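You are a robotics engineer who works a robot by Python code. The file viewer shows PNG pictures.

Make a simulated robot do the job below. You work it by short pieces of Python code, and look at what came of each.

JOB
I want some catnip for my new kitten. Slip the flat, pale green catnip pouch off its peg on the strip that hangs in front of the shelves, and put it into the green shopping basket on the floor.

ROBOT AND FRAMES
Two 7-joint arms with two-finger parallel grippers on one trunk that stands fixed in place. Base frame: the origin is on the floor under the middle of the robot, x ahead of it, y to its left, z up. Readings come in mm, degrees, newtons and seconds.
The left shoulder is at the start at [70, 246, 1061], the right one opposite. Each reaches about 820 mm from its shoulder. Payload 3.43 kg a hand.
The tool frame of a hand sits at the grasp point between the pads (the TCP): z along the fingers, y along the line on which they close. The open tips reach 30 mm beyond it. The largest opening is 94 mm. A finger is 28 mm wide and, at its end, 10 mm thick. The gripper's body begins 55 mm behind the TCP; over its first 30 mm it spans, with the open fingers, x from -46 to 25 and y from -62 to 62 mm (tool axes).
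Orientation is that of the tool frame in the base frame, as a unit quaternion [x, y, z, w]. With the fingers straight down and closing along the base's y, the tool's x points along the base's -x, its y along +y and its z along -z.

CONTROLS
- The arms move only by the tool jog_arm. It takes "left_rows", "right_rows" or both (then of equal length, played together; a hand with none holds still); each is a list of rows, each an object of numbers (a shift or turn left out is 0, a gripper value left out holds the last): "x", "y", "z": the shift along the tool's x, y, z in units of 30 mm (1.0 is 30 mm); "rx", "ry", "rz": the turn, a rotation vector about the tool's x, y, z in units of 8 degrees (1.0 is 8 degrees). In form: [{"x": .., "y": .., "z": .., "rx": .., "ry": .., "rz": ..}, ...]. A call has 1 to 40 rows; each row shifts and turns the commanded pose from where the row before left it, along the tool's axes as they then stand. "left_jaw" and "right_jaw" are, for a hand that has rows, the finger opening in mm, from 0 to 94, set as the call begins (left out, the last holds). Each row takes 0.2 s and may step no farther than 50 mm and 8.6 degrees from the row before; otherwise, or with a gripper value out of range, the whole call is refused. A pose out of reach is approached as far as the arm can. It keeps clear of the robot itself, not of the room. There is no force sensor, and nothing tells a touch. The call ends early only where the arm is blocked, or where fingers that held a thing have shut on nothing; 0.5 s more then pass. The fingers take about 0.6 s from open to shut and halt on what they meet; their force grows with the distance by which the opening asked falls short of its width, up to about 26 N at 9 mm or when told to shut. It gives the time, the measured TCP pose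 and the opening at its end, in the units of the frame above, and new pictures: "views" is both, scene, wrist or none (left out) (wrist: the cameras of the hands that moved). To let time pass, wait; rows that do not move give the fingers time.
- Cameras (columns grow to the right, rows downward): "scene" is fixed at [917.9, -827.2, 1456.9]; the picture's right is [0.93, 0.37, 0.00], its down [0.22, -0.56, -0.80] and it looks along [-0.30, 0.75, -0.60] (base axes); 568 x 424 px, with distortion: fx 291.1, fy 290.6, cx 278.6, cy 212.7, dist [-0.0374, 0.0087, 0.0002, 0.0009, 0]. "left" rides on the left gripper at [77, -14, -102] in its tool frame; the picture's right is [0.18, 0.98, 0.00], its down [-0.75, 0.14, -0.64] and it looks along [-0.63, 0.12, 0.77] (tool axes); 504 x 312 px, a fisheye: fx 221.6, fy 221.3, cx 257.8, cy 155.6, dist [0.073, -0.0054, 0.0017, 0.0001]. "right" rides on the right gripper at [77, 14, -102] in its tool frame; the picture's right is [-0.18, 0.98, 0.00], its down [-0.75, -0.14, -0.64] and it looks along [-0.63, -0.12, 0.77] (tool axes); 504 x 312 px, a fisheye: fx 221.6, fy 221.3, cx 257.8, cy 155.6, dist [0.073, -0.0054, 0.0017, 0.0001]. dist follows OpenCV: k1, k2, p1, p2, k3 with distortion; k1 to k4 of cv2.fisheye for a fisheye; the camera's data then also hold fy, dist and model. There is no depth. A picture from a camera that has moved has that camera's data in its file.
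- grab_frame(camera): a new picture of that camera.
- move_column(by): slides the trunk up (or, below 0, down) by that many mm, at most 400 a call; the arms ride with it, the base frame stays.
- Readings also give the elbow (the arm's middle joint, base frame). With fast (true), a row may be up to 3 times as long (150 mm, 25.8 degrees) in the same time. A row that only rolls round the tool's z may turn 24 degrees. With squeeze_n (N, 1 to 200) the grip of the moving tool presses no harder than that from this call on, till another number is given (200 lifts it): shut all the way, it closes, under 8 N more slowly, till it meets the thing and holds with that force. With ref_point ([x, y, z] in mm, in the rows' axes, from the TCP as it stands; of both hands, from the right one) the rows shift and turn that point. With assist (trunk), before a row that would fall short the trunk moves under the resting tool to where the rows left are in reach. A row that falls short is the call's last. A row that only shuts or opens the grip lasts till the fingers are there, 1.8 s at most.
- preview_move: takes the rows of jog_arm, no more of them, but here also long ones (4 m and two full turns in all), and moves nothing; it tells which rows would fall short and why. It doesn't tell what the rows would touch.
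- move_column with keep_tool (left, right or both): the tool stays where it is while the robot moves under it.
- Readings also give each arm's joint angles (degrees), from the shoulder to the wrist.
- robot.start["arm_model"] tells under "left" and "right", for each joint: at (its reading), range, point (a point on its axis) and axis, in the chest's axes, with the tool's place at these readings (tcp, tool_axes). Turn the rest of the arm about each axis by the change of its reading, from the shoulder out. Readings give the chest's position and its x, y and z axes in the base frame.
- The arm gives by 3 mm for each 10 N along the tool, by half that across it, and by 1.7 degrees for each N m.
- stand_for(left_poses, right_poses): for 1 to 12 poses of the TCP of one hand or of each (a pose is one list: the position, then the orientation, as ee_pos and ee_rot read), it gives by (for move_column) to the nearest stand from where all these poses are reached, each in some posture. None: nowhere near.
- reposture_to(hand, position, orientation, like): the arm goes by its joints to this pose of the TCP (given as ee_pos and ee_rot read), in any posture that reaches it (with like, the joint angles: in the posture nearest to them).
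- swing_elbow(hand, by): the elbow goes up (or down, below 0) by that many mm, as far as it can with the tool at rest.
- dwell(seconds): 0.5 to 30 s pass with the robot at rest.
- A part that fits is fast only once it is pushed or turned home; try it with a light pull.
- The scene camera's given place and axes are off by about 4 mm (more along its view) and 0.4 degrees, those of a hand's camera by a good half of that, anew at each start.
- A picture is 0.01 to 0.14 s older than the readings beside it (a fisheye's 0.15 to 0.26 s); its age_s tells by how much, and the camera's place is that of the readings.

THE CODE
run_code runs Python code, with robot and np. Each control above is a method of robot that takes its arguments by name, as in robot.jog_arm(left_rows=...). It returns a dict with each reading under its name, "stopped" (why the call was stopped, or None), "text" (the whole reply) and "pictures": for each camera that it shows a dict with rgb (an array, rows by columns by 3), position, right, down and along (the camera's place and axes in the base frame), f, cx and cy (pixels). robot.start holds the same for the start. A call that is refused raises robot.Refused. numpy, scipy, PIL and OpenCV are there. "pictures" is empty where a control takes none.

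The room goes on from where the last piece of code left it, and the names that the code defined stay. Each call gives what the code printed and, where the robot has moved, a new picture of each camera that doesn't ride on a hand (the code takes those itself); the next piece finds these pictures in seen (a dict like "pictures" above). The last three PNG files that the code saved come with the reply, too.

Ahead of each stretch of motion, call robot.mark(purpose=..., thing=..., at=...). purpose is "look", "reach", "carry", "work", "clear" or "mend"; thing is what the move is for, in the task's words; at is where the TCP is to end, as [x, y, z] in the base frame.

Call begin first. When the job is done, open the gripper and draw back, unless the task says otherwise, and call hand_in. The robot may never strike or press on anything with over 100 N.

Request:
begin()

```text
The code runs in /workdir/runs/start0.
t: 0.0
left_ee_pos: [535.5, 240.1, 1271.5]
left_ee_rot: [-0.001, 1.0, -0.001, 0.001]
left_grip_width: 93.9
left_joint angles: [147.5, 7.4, 24.5, 34.3, 91.6, 156.7, 120.6]
left_elbow: [245.9, 270.4, 1289.8]
right_ee_pos: [538.3, -236.6, 1273.2]
right_ee_rot: [0.0, 1.0, 0.0, 0.0]
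right_grip_width: 93.8
right_joint angles: [147.8, 1.2, 7.3, 32.1, 107.5, 156.1, 116.0]
right_elbow: [249.4, -251.8, 1290.2]
trunk travel left (down, up): [-641.0, 199.0]
chest position: [0.2, -0.9, 1060.7]
chest axes: [[1.0, 0.0004, -0.0002], [-0.0004, 1.0, 0.0], [0.0002, 0.0, 1.0]]
at 0 s; pictures: scene
```

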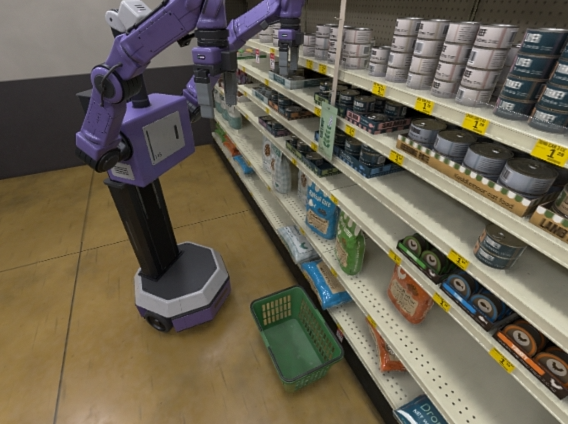

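```python
from PIL import Image
import cv2, json
print(robot.start.keys())
print(robot.start['text'])
print(json.dumps(robot.start['arm_model'],default=str))
P={}
for c in ['scene','left','right']:
    r=robot.grab_frame(camera=c)
    P[c]=r['pictures'][c]
    print({k:v for k,v in P[c].items() if k!='rgb'})
def save(p,name,s=2,box=None):
    im=Image.fromarray(np.asarray(p['rgb']).astype('uint8'))
    if box: im=im.crop(box)
    im=im.resize((int(im.width*s),int(im.height*s)),Image.LANCZOS)
    im.save(name)
save(P['scene'],'s.png',3)
save(P['left'],'l.png',2)
save(P['right'],'r.png',2)
```

```text
dict_keys(['stopped', 'text', 't', 'left_ee_pos', 'left_ee_rot', 'left_grip_width', 'left_joint angles', 'left_elbow', 'right_ee_pos', 'right_ee_rot', 'right_grip_width', 'right_joint angles', 'right_elbow', 'trunk travel left (down, up)', 'chest position', 'chest axes', 'pictures', 'arm_model'])
t: 0.0
left_ee_pos: [535.5, 240.1, 1271.5]
left_ee_rot: [-0.001, 1.0, -0.001, 0.001]
left_grip_width: 93.9
left_joint angles: [147.5, 7.4, 24.5, 34.3, 91.6, 156.7, 120.6]
left_elbow: [245.9, 270.4, 1289.8]
right_ee_pos: [538.3, -236.6, 1273.2]
right_ee_rot: [0.0, 1.0, 0.0, 0.0]
right_grip_width: 93.8
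right_joint angles: [147.8, 1.2, 7.3, 32.1, 107.5, 156.1, 116.0]
right_elbow: [249.4, -251.8, 1290.2]
trunk travel left (down, up): [-641.0, 199.0]
chest position: [0.2, -0.9, 1060.7]
chest axes: [[1.0, 0.0004, -0.0002], [-0.0004, 1.0, 0.0], [0.0002, 0.0, 1.0]]
{"left": {"at": [147.47, 7.36, 24.52, 34.31, 91.55, 156.72, 120.6], "range": [[-66.0, 170.0], [-23.0, 147.0], [-147.0, 147.0], [2.0, 144.0], [-164.0, 164.0], [-164.0, 164.0], [-172.0, 172.0]], "point": [[69.8, 177.1, 0.1], [69.8, 246.3, 0.1], [116.1, 257.4, 72.7], [247.8, 271.1, 229.0], [332.4, 269.8, 301.0], [534.6, 241.1, 401.1], [534.7, 241.0, 346.1]], "axis": [[0.0, -1.0, 0.0], [-0.8432, 0.0, 0.5376], [-0.5332, -0.128, -0.8362], [0.2873, 0.9024, -0.3213], [-0.889, 0.1262, -0.4402], [-0.7466, 0.4411, 0.498], [-0.0015, 0.0023, 1.0]], "slides": [false, false, false, false, false, false, false], "tcp": [534.9, 240.7, 211.1], "tool_axes": [[-1.0, -0.0013, -0.0015], [-0.0013, 1.0, -0.0023], [0.0015, -0.0023, -1.0]]}, "right": {"at": [147.77, 1.24, 7.25, 32.12, 107.5, 156.12, 116.03], "range": [[-66.0, 170.0], [-23.0, 147.0], [-147.0, 147.0], [2.0, 144.0], [-164.0, 164.0], [-164.0, 164.0], [-172.0, 172.0]], "point": [[69.8, -177.1, 0.1], [69.8, -246.3, 0.1], [116.1, -248.2, 73.5], [249.1, -248.8, 229.4], [332.5, -247.1, 302.6], [536.9, -236.0, 401.9], [536.9, -236.0, 346.9]], "axis": [[0.0, -1.0, 0.0], [0.846, 0.0, -0.5332], [0.533, -0.0216, 0.8458], [-0.0954, 0.9918, 0.0854], [0.8984, 0.0488, 0.4364], [0.7785, 0.3804, -0.4992], [0.001, 0.0005, -1.0]], "slides": [false, false, false, false, false, false, false], "tcp": [537.1, -235.9, 211.9], "tool_axes": [[-1.0, -0.0002, -0.001], [-0.0002, 1.0, 0.0005], [0.001, 0.0005, -1.0]]}}
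{'position': array([ 917.9, -827.2, 1456.9]), 'right': array([0.9299, 0.3678, 0.    ]), 'down': array([ 0.2195, -0.555 , -0.8023]), 'along': array([-0.2951,  0.7461, -0.5969]), 'f': 291.1, 'cx': 278.6, 'cy': 212.7, 'fy': 290.6, 'dist': array([-0.0374,  0.0087,  0.0002,  0.0009,  0.    ]), 'model': 'radial', 'age_s': 0.122}
{'position': array([ 459.2,  225.5, 1373.4]), 'right': array([-0.1861,  0.9825, -0.0035]), 'down': array([0.7522, 0.1448, 0.6429]), 'along': array([ 0.6322,  0.117 , -0.766 ]), 'f': 221.6, 'cx': 257.8, 'cy': 155.6, 'fy': 221.3, 'dist': array([ 0.073 , -0.0054,  0.0017,  0.0001]), 'model': 'fisheye', 'age_s': 0.178}
{'position': array([ 459.8, -220.7, 1374.2]), 'right': array([0.1831, 0.9831, 0.003 ]), 'down': array([ 0.7528, -0.1422,  0.6427]), 'along': array([ 0.6322, -0.1154, -0.7661]), 'f': 221.6, 'cx': 257.8, 'cy': 155.6, 'fy': 221.3, 'dist': array([ 0.073 , -0.0054,  0.0017,  0.0001]), 'model': 'fisheye', 'age_s': 0.206}
at 0 s; pictures: s.png, l.png, r.png
```

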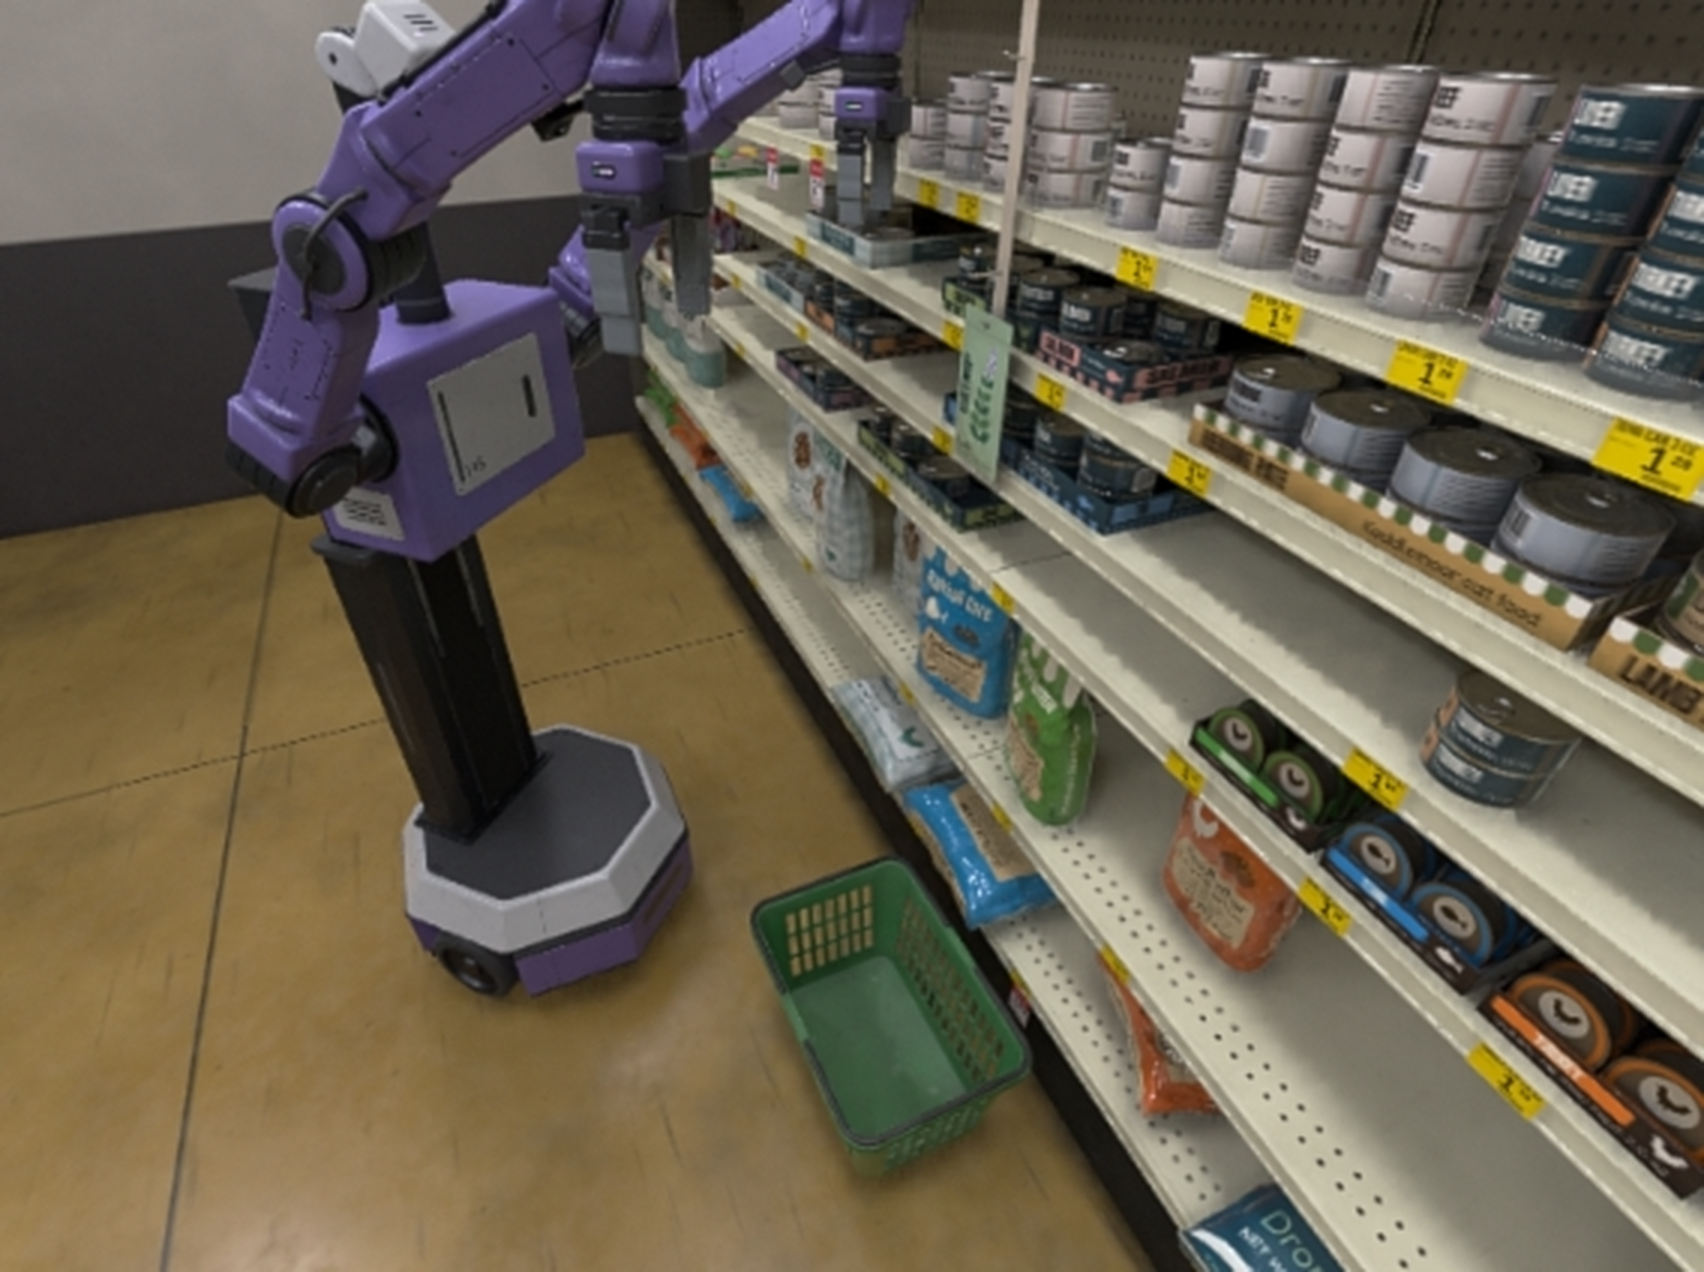

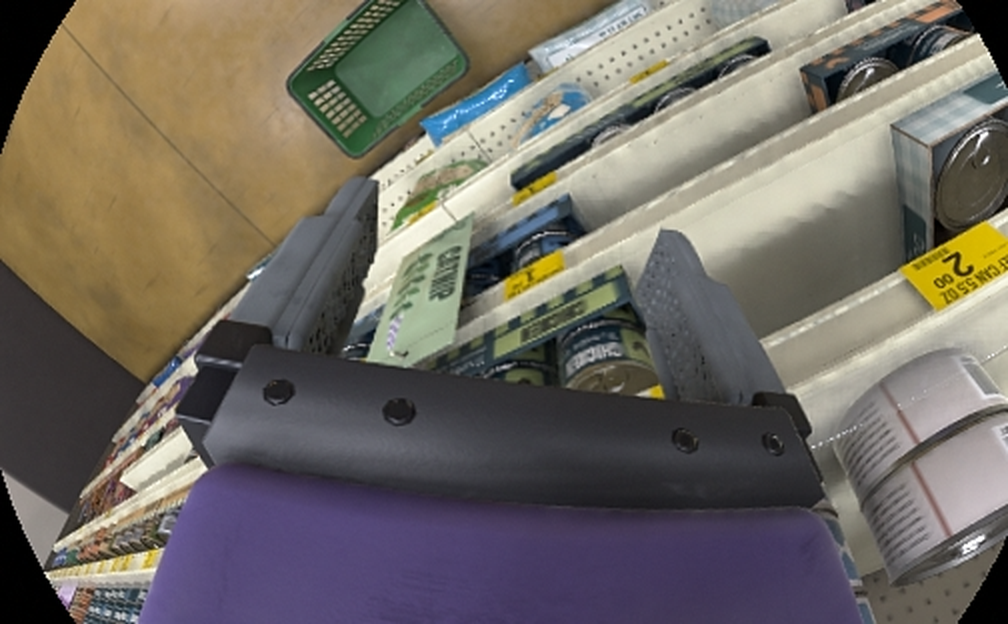

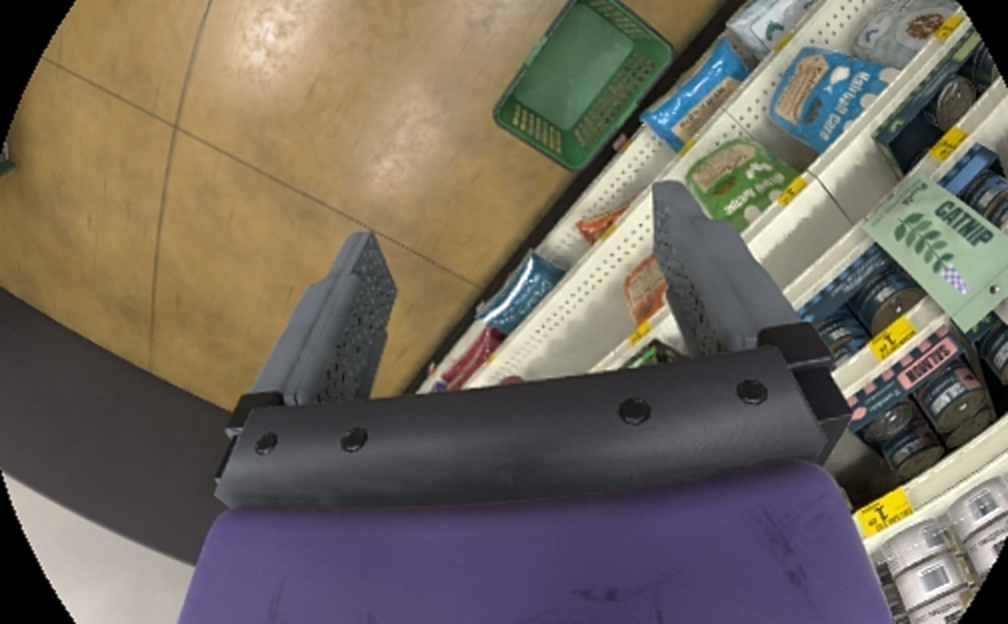

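```python
from PIL import ImageDraw
def zoom(p,name,box,s=8,step=10,pts=None):
    im=Image.fromarray(np.asarray(p['rgb']).astype('uint8')).crop(box)
    im=im.resize((int(im.width*s),int(im.height*s)),Image.BICUBIC)
    d=ImageDraw.Draw(im)
    for u in range((box[0]//step+1)*step,box[2],step):
        x=(u-box[0]+.5)*s; d.line([(x,0),(x,8)],fill='red'); d.text((x+2,8),str(u),fill='red')
        for v in range((box[1]//step+1)*step,box[3],step):
            y=(v-box[1]+.5)*s; d.line([(x-2,y),(x+2,y)],fill='red'); d.line([(x,y-2),(x,y+2)],fill='red')
    for v in range((box[1]//step+1)*step,box[3],step):
        y=(v-box[1]+.5)*s; d.line([(0,y),(8,y)],fill='red'); d.text((10,y-5),str(v),fill='red')
    if pts is not None:
        for q in pts:
            x=(q[0]-box[0]+.5)*s;y=(q[1]-box[1]+.5)*s
            d.ellipse([x-3,y-3,x+3,y+3],outline='magenta')
    im.save(name)
def avg(c,n=6):
    ps=[robot.grab_frame(camera=c)['pictures'][c] for i in range(n)]
    p=dict(ps[0]); p['rgb']=np.mean([np.asarray(q['rgb']).astype(float) for q in ps],0)
    return p
for c in P: P[c]=avg(c)
zoom(P['scene'],'s.png',(300,0,380,175),8)
zoom(P['left'],'l.png',(165,95,255,195),10)
zoom(P['right'],'r.png',(414,75,504,180),10)
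```

```text
at 0 s; pictures: s.png, l.png, r.png
```

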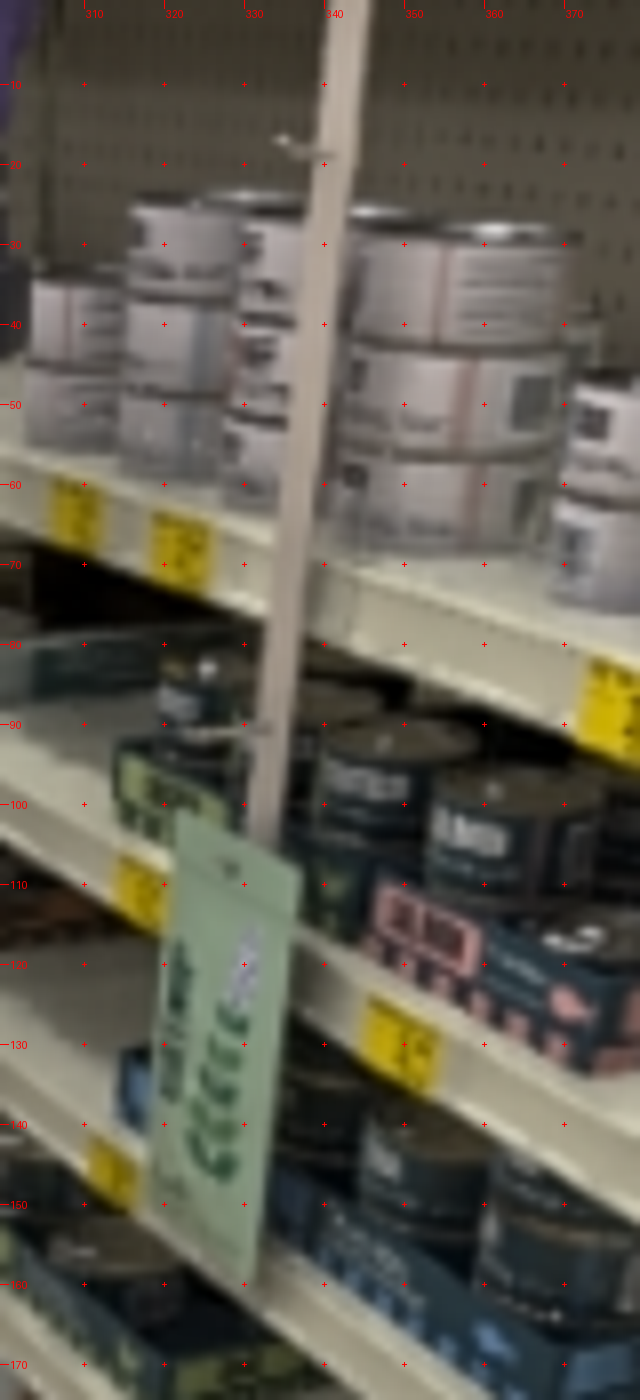

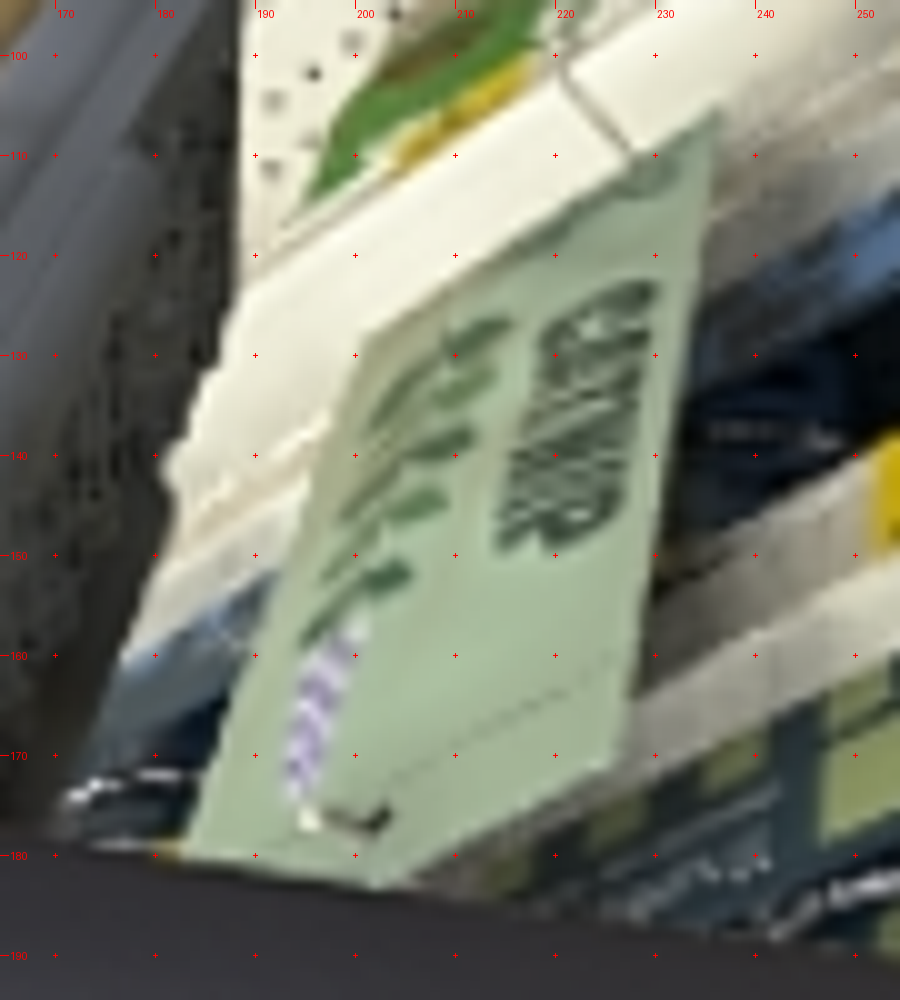

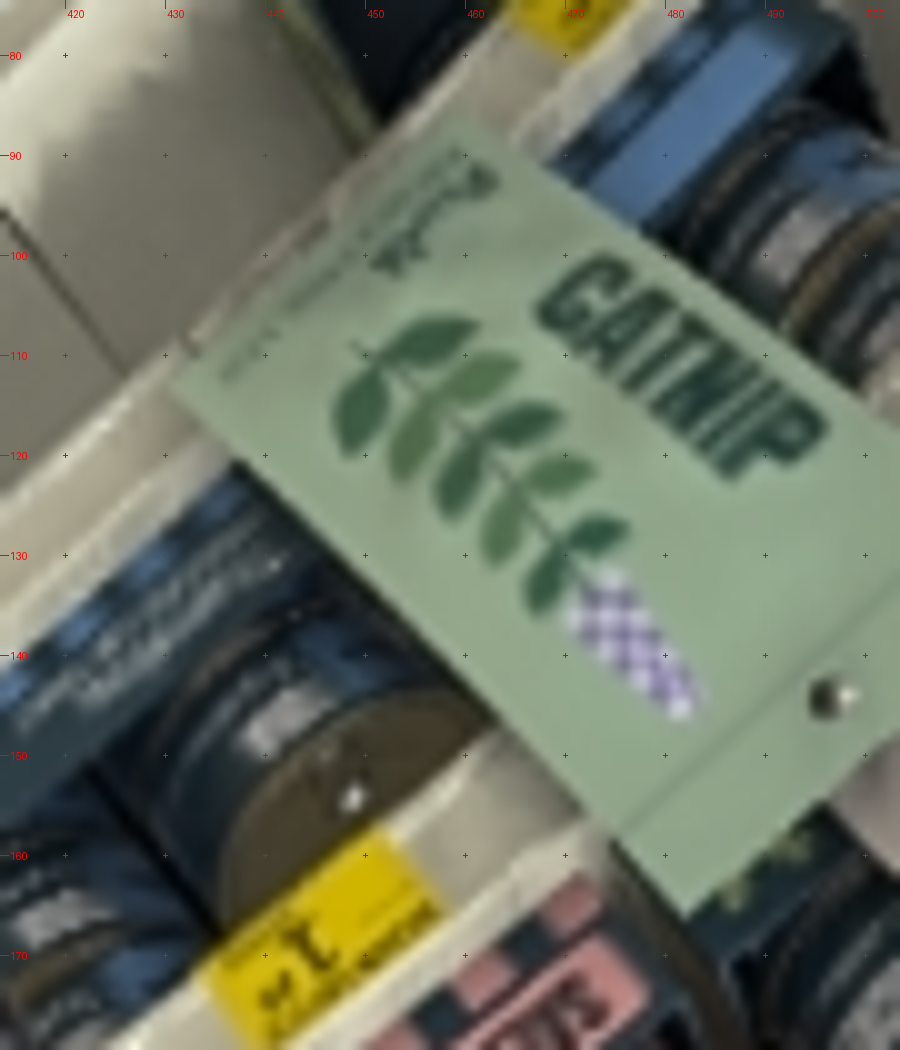

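```python
from scipy.spatial.transform import Rotation as R
from scipy.optimize import least_squares
np.set_printoptions(precision=2,suppress=True)
def KM(p): return np.array([[p['f'],0,p['cx']],[0,p['fy'],p['cy']],[0,0,1.]])
def AX(p): return np.array([p['right'],p['down'],p['along']])
def ray(p,uv):
    a=np.array([[uv]],float)
    if p['model']=='fisheye': n=cv2.fisheye.undistortPoints(a,KM(p),np.array(p['dist'],float))[0,0]
    else: n=cv2.undistortPoints(a,KM(p),np.array(p['dist'],float))[0,0]
    d=AX(p).T@np.array([n[0],n[1],1]); return d/np.linalg.norm(d)
def proj(p,X):
    X=np.atleast_2d(np.array(X,float)); c=(X-p['position'])@AX(p).T
    if p['model']=='fisheye':
        r=np.hypot(c[:,0],c[:,1]); th=np.arctan2(r,c[:,2]); k=p['dist']
        td=th*(1+k[0]*th**2+k[1]*th**4+k[2]*th**6+k[3]*th**8)
        return np.c_[p['cx']+p['f']*td*c[:,0]/r,p['cy']+p['fy']*td*c[:,1]/r]
    return cv2.projectPoints(c,np.zeros(3),np.zeros(3),KM(p),np.array(p['dist'],float))[0][:,0]
def tri(obs):
    A=np.zeros((3,3));b=np.zeros(3)
    for p,uv in obs:
        d=ray(p,uv);M=np.eye(3)-np.outer(d,d);A+=M;b+=M@p['position']
    X=np.linalg.solve(A,b)
    s=least_squares(lambda X:np.concatenate([proj(p,X)[0]-uv for p,uv in obs]),X)
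    return s.x,s.fun
def onz(p,uv,z):
    d=ray(p,uv);return p['position']+d*(z-p['position'][2])/d[2]
S,L,Rr=P['scene'],P['left'],P['right']
pts={'TL':[(S,(321.7,100.3)),(L,(226,170.7))],
'TR':[(S,(337.3,108.5)),(Rr,(482,166))],
'BL':[(S,(317.7,149)),(L,(236.7,105)),(Rr,(459,86))],
'BR':[(S,(331,160.5)),(L,(200.7,128)),(Rr,(430,112.5))],
'hole':[(S,(328.5,108)),(L,(202,176.3)),(Rr,(496.3,144.3))],
'tip':[(L,(195.3,176.3)),(Rr,(498.3,144))],
'hole2':[(L,(202,176.3)),(Rr,(496.3,144.3))]}
T={}
for k,o in pts.items():
    T[k],e=tri(o);print(k,T[k],e)
zoom(S,'s.png',(240,275,355,400),8)
zoom(L,'l.png',(135,0,245,90),8)
zoom(Rr,'r.png',(238,0,348,95),8)
```

```text
TL [ 667.19  221.19 1162.58] [-0.31  0.24  0.03  0.15]
TR [ 739.1   153.14 1160.47] [-0.15  0.36  0.16  0.18]
BL [667.67 220.3  974.13] [-0.33  0.58 -0.11  0.45  0.33 -0.29]
BR [737.06 149.89 971.35] [-0.58  0.16  0.19  0.04 -0.06  0.36]
hole [ 702.16  186.29 1146.89] [-0.27  0.86 -0.11  0.47  0.3  -0.26]
tip [ 694.66  178.02 1154.81] [ 0.01 -0.03  0.01  0.04]
hole2 [ 702.58  186.25 1146.09] [-0.04  0.28 -0.07 -0.35]
at 0 s; pictures: s.png, l.png, r.png
```

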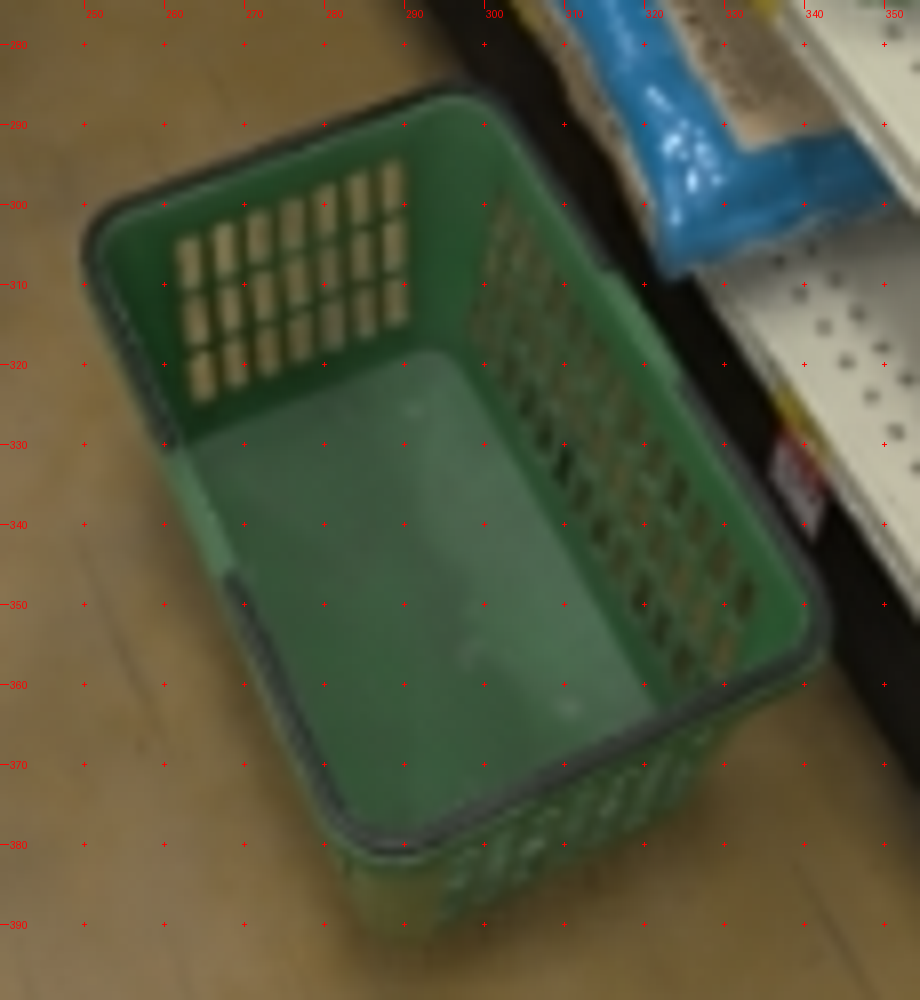

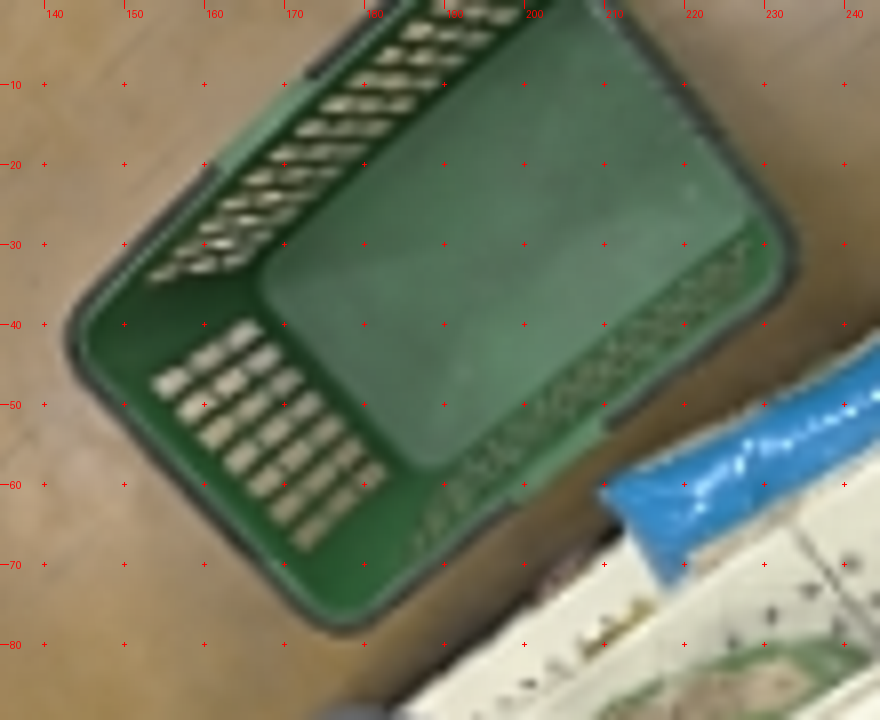

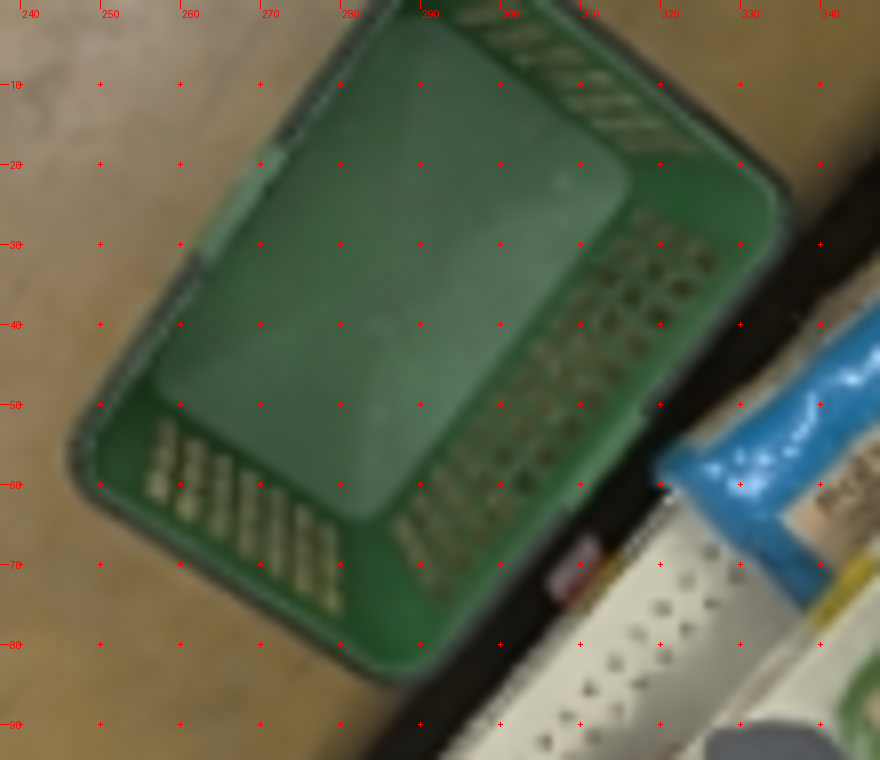

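```python
pts={'hA':[(S,(261,330.7)),(L,(173,9)),(Rr,(272.3,17.5))],
'hB':[(S,(268.3,345.5)),(L,(161.3,20.5)),(Rr,(262.3,31.5))],
'hC':[(S,(316,308.5)),(L,(210,52.5)),(Rr,(318.3,51))],
'hD':[(S,(324.3,322)),(L,(198.7,62)),(Rr,(308.5,63))],
'c1':[(S,(298,285.5)),(L,(233.5,32)),(Rr,(336,27))],
'c2':[(S,(341.5,355)),(L,(177,78)),(Rr,(288,85))],
'c3':[(S,(286.5,380.5)),(L,(143.5,42)),(Rr,(247,57.5))],
'bluebag':[(S,(323,309)),(L,(209,61)),(Rr,(319,58))],
}
for k,o in pts.items():
    T[k],e=tri(o);print(k,T[k],e)
print(onz(S,(251,304),T['c1'][2]))
u=(T['TR']-T['TL']+T['BR']-T['BL']);u[2]=0;u/=np.linalg.norm(u);print(u,np.degrees(np.arctan2(u[1],u[0])))
n=np.array([-u[1],u[0],0]) # into shelf
H=T['hole']
def loc(X): 
    X=np.array(X)-[H[0],H[1],0]; return np.array([X@u,X@n,X[2]])
for k in T: print(k,loc(T[k]))
for k in ['left_ee_pos','right_ee_pos','left_elbow']: print(k,loc(robot.start[k]))
print('sh',loc([70,246,1061]),loc([70,-246,1061]))
save(L,'l.png',3);save(Rr,'r.png',3)
zoom(S,'s.png',(315,5,355,120),12,5)
```

```text
hA [ 572.28 -170.26  236.22] [ 0.17 -0.14  0.14  0.1  -0.36 -0.15]
hB [ 631.8  -227.15  242.05] [-0.06  0.01  0.02  0.    0.03  0.06]
hC [771.95  35.57 237.37] [-0.16 -0.15  0.3   0.16 -0.39  0.12]
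hD [829.68 -20.26 236.11] [ 0.16 -0.19  0.19 -0.11 -0.39  0.04]
c1 [651.28 136.14 241.1 ] [ 0.9  -0.03 -0.47  0.23  0.06 -1.12]
c2 [ 939.57 -141.23  225.3 ] [ 0.5  -0.26  0.04 -0.19 -0.5  -0.3 ]
c3 [ 752.95 -329.62  228.63] [-0.42 -0.1   0.53  0.11 -0.31  0.53]
bluebag [807.97  35.25 252.08] [ 0.3  -0.1   0.05 -0.87 -0.03  0.59]
[468.07 -60.5  241.1 ]
[ 0.71 -0.7   0.  ] -44.41657510348293
TL [ -49.4     0.45 1162.58]
TR [  49.59    2.17 1160.47]
BL [-48.44   0.15 974.13]
BR [ 50.4   -1.58 971.35]
hole [   0.      0.   1146.89]
tip [   0.43  -11.16 1154.81]
hole2 [   0.33    0.26 1146.09]
hA [ 156.77 -345.57  236.22]
hB [ 239.1  -344.55  242.05]
hC [155.33 -58.81 237.37]
hD [235.65 -58.29 236.11]
c1 [ -1.25 -71.43 241.1 ]
c2 [398.8  -67.78 225.3 ]
c3 [ 397.35 -332.96  228.63]
bluebag [181.29 -33.83 252.08]
left_ee_pos [-156.7   -78.21 1271.5 ]
right_ee_pos [ 178.93 -416.74 1273.2 ]
left_elbow [-384.76 -259.25 1289.8 ]
sh [-493.32 -399.78 1061.  ] [-148.99 -751.2  1061.  ]
at 0 s; pictures: l.png, r.png, s.png
```

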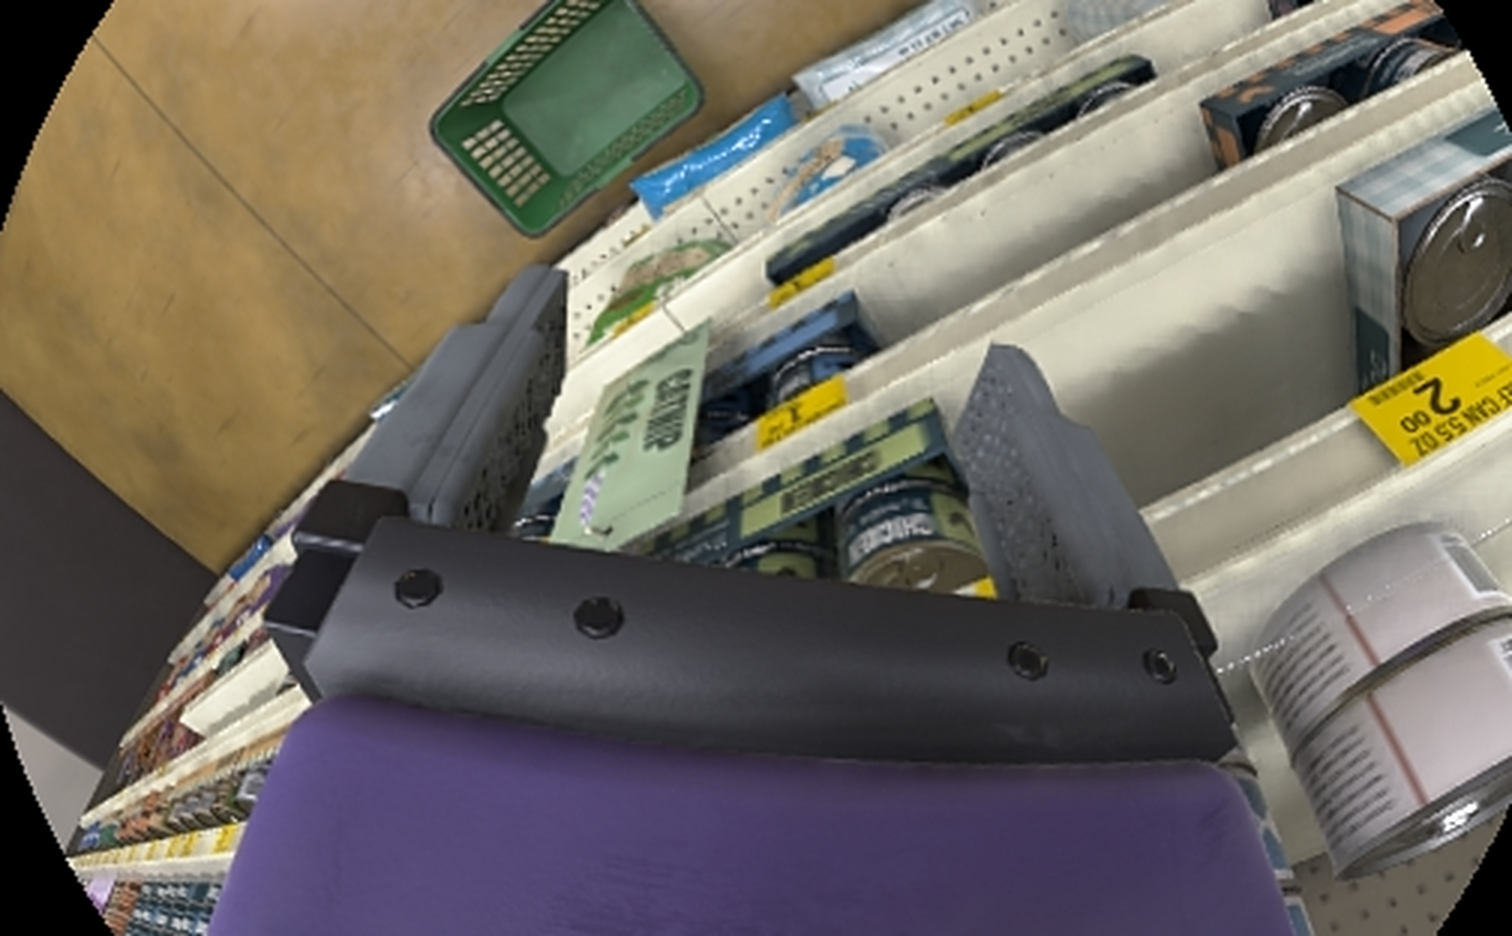

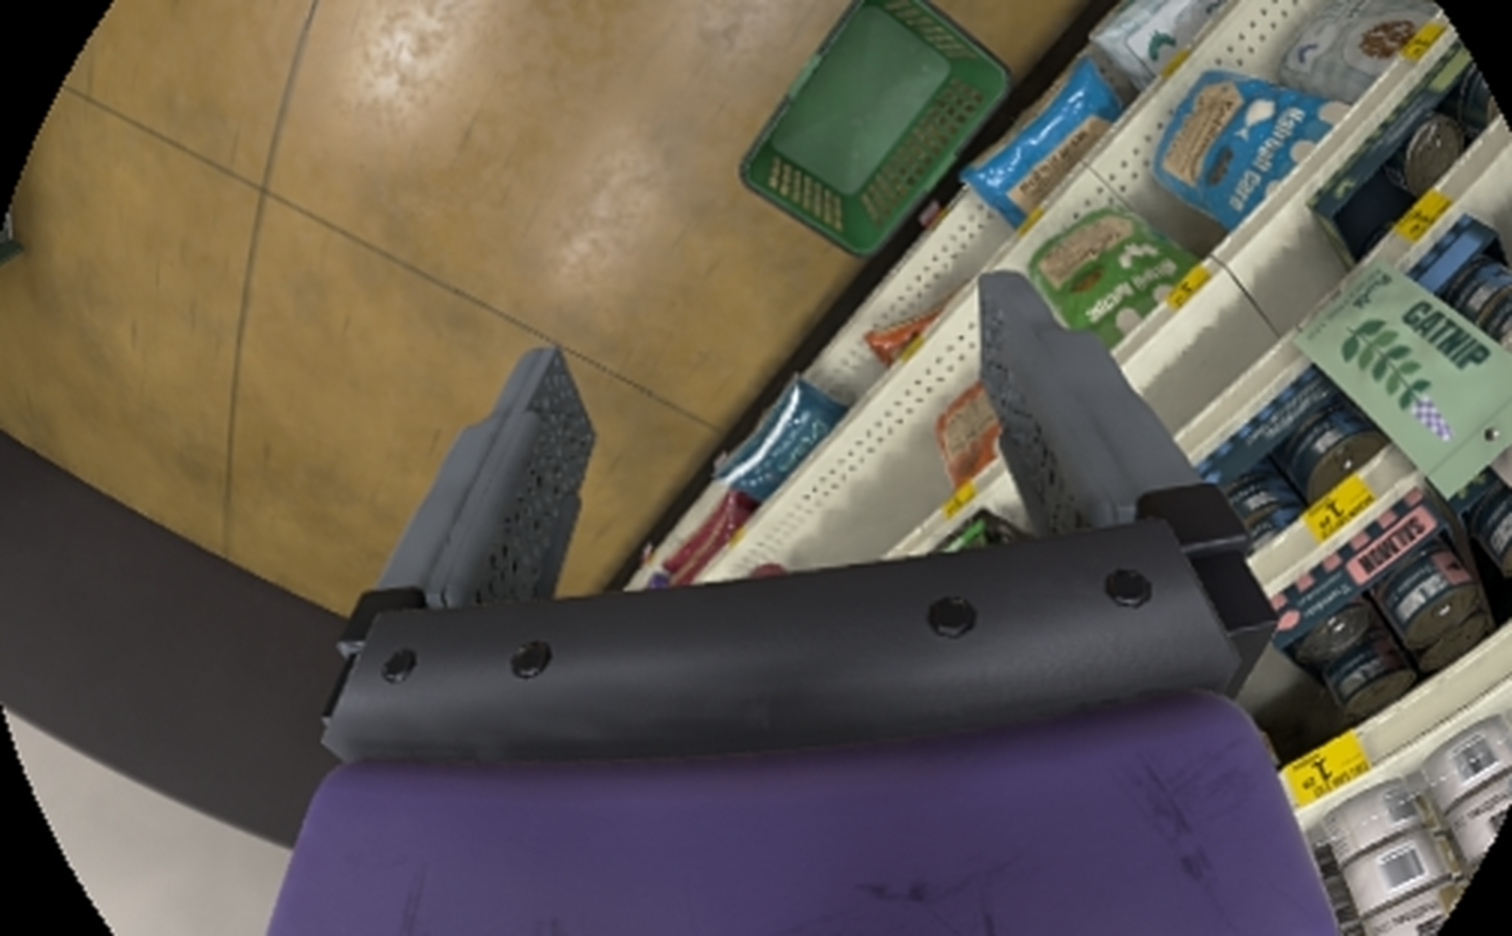

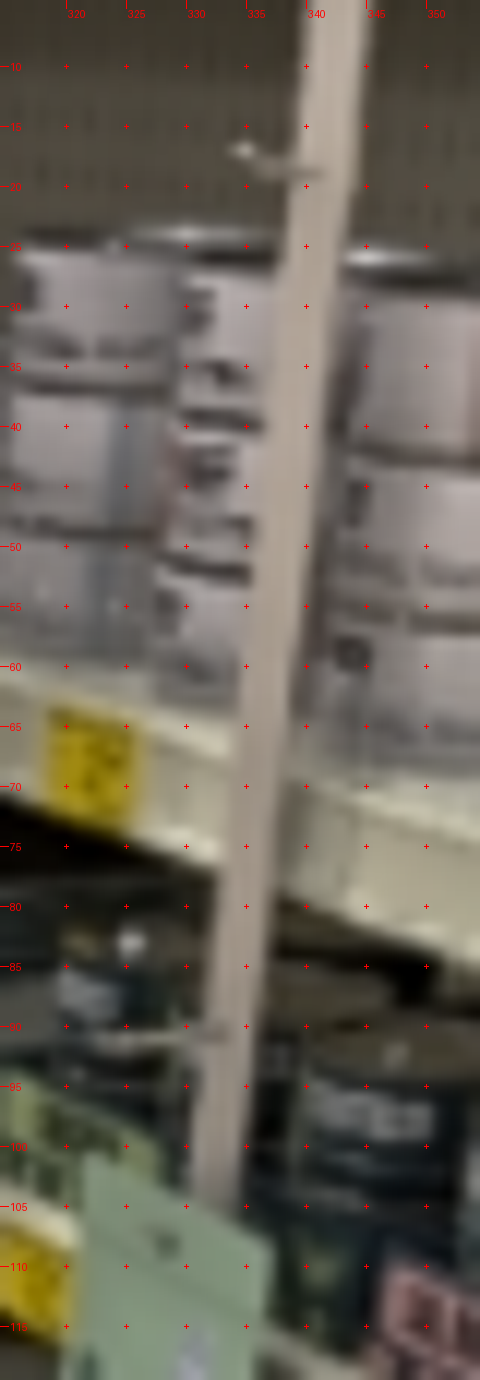

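```python
def onu(p,uv,u0=0):
    d=ray(p,uv);l=loc(p['position']);return p['position']+d*(u0-l[0])/(d@u)
def onn(p,uv,n0=0):
    d=ray(p,uv);l=loc(p['position']);return p['position']+d*(n0-l[1])/(d@n)
for nm,uv in [('upper tip',(334.7,17)),('upper bend',(336.5,18.5)),('upper root',(341.3,19)),('mid root',(333.3,90.5)),('mid tip',(326.5,88)),('strip',(332.3,103)),('strip',(342.5,6)),('hole',(328.5,108))]:
    print(nm,loc(onu(S,uv)))
for nm,o in {'tagR':[(S,(349.8,130)),(Rr,(445.7,168.5))],'tagL':[(S,(317.5,111)),(L,(267,137))],'tagLow':[(S,(313.5,146)),(L,(267,94)),(Rr,(473.5,71.5))],'tag3':[(S,(334,200)),(Rr,(395.5,95.5)),(L,(211,106))]}.items():
    X,e=tri(o);print(nm,loc(X),e)
zoom(S,'s.png',(230,30,430,220),6)
zoom(L,'l.png',(220,70,340,200),8)
zoom(Rr,'r.png',(384,130,504,290),7)
```

```text
upper tip [  -0.     -8.47 1417.07]
upper bend [  -0.     -1.72 1413.23]
upper root [   0.     15.36 1411.75]
mid root [   0.     13.08 1206.8 ]
mid tip [   0.    -14.79 1217.43]
strip [  -0.    14.3 1165.2]
strip [   0.     14.86 1444.11]
hole [  -0.      0.76 1149.67]
tagR [ 108.6    19.54 1103.56] [-0.31  0.58  0.29  0.34]
tagL [-103.74   19.71 1106.68] [-0.3   0.19  0.03  0.14]
tagLow [-108.66   19.58  959.46] [ 0.33  0.48 -0.21 -0.04  0.49 -0.13]
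tag3 [ 76.75  18.54 807.44] [-0.04 -0.2  -0.28 -0.32  0.08  0.34]
at 0 s; pictures: s.png, l.png, r.png
```

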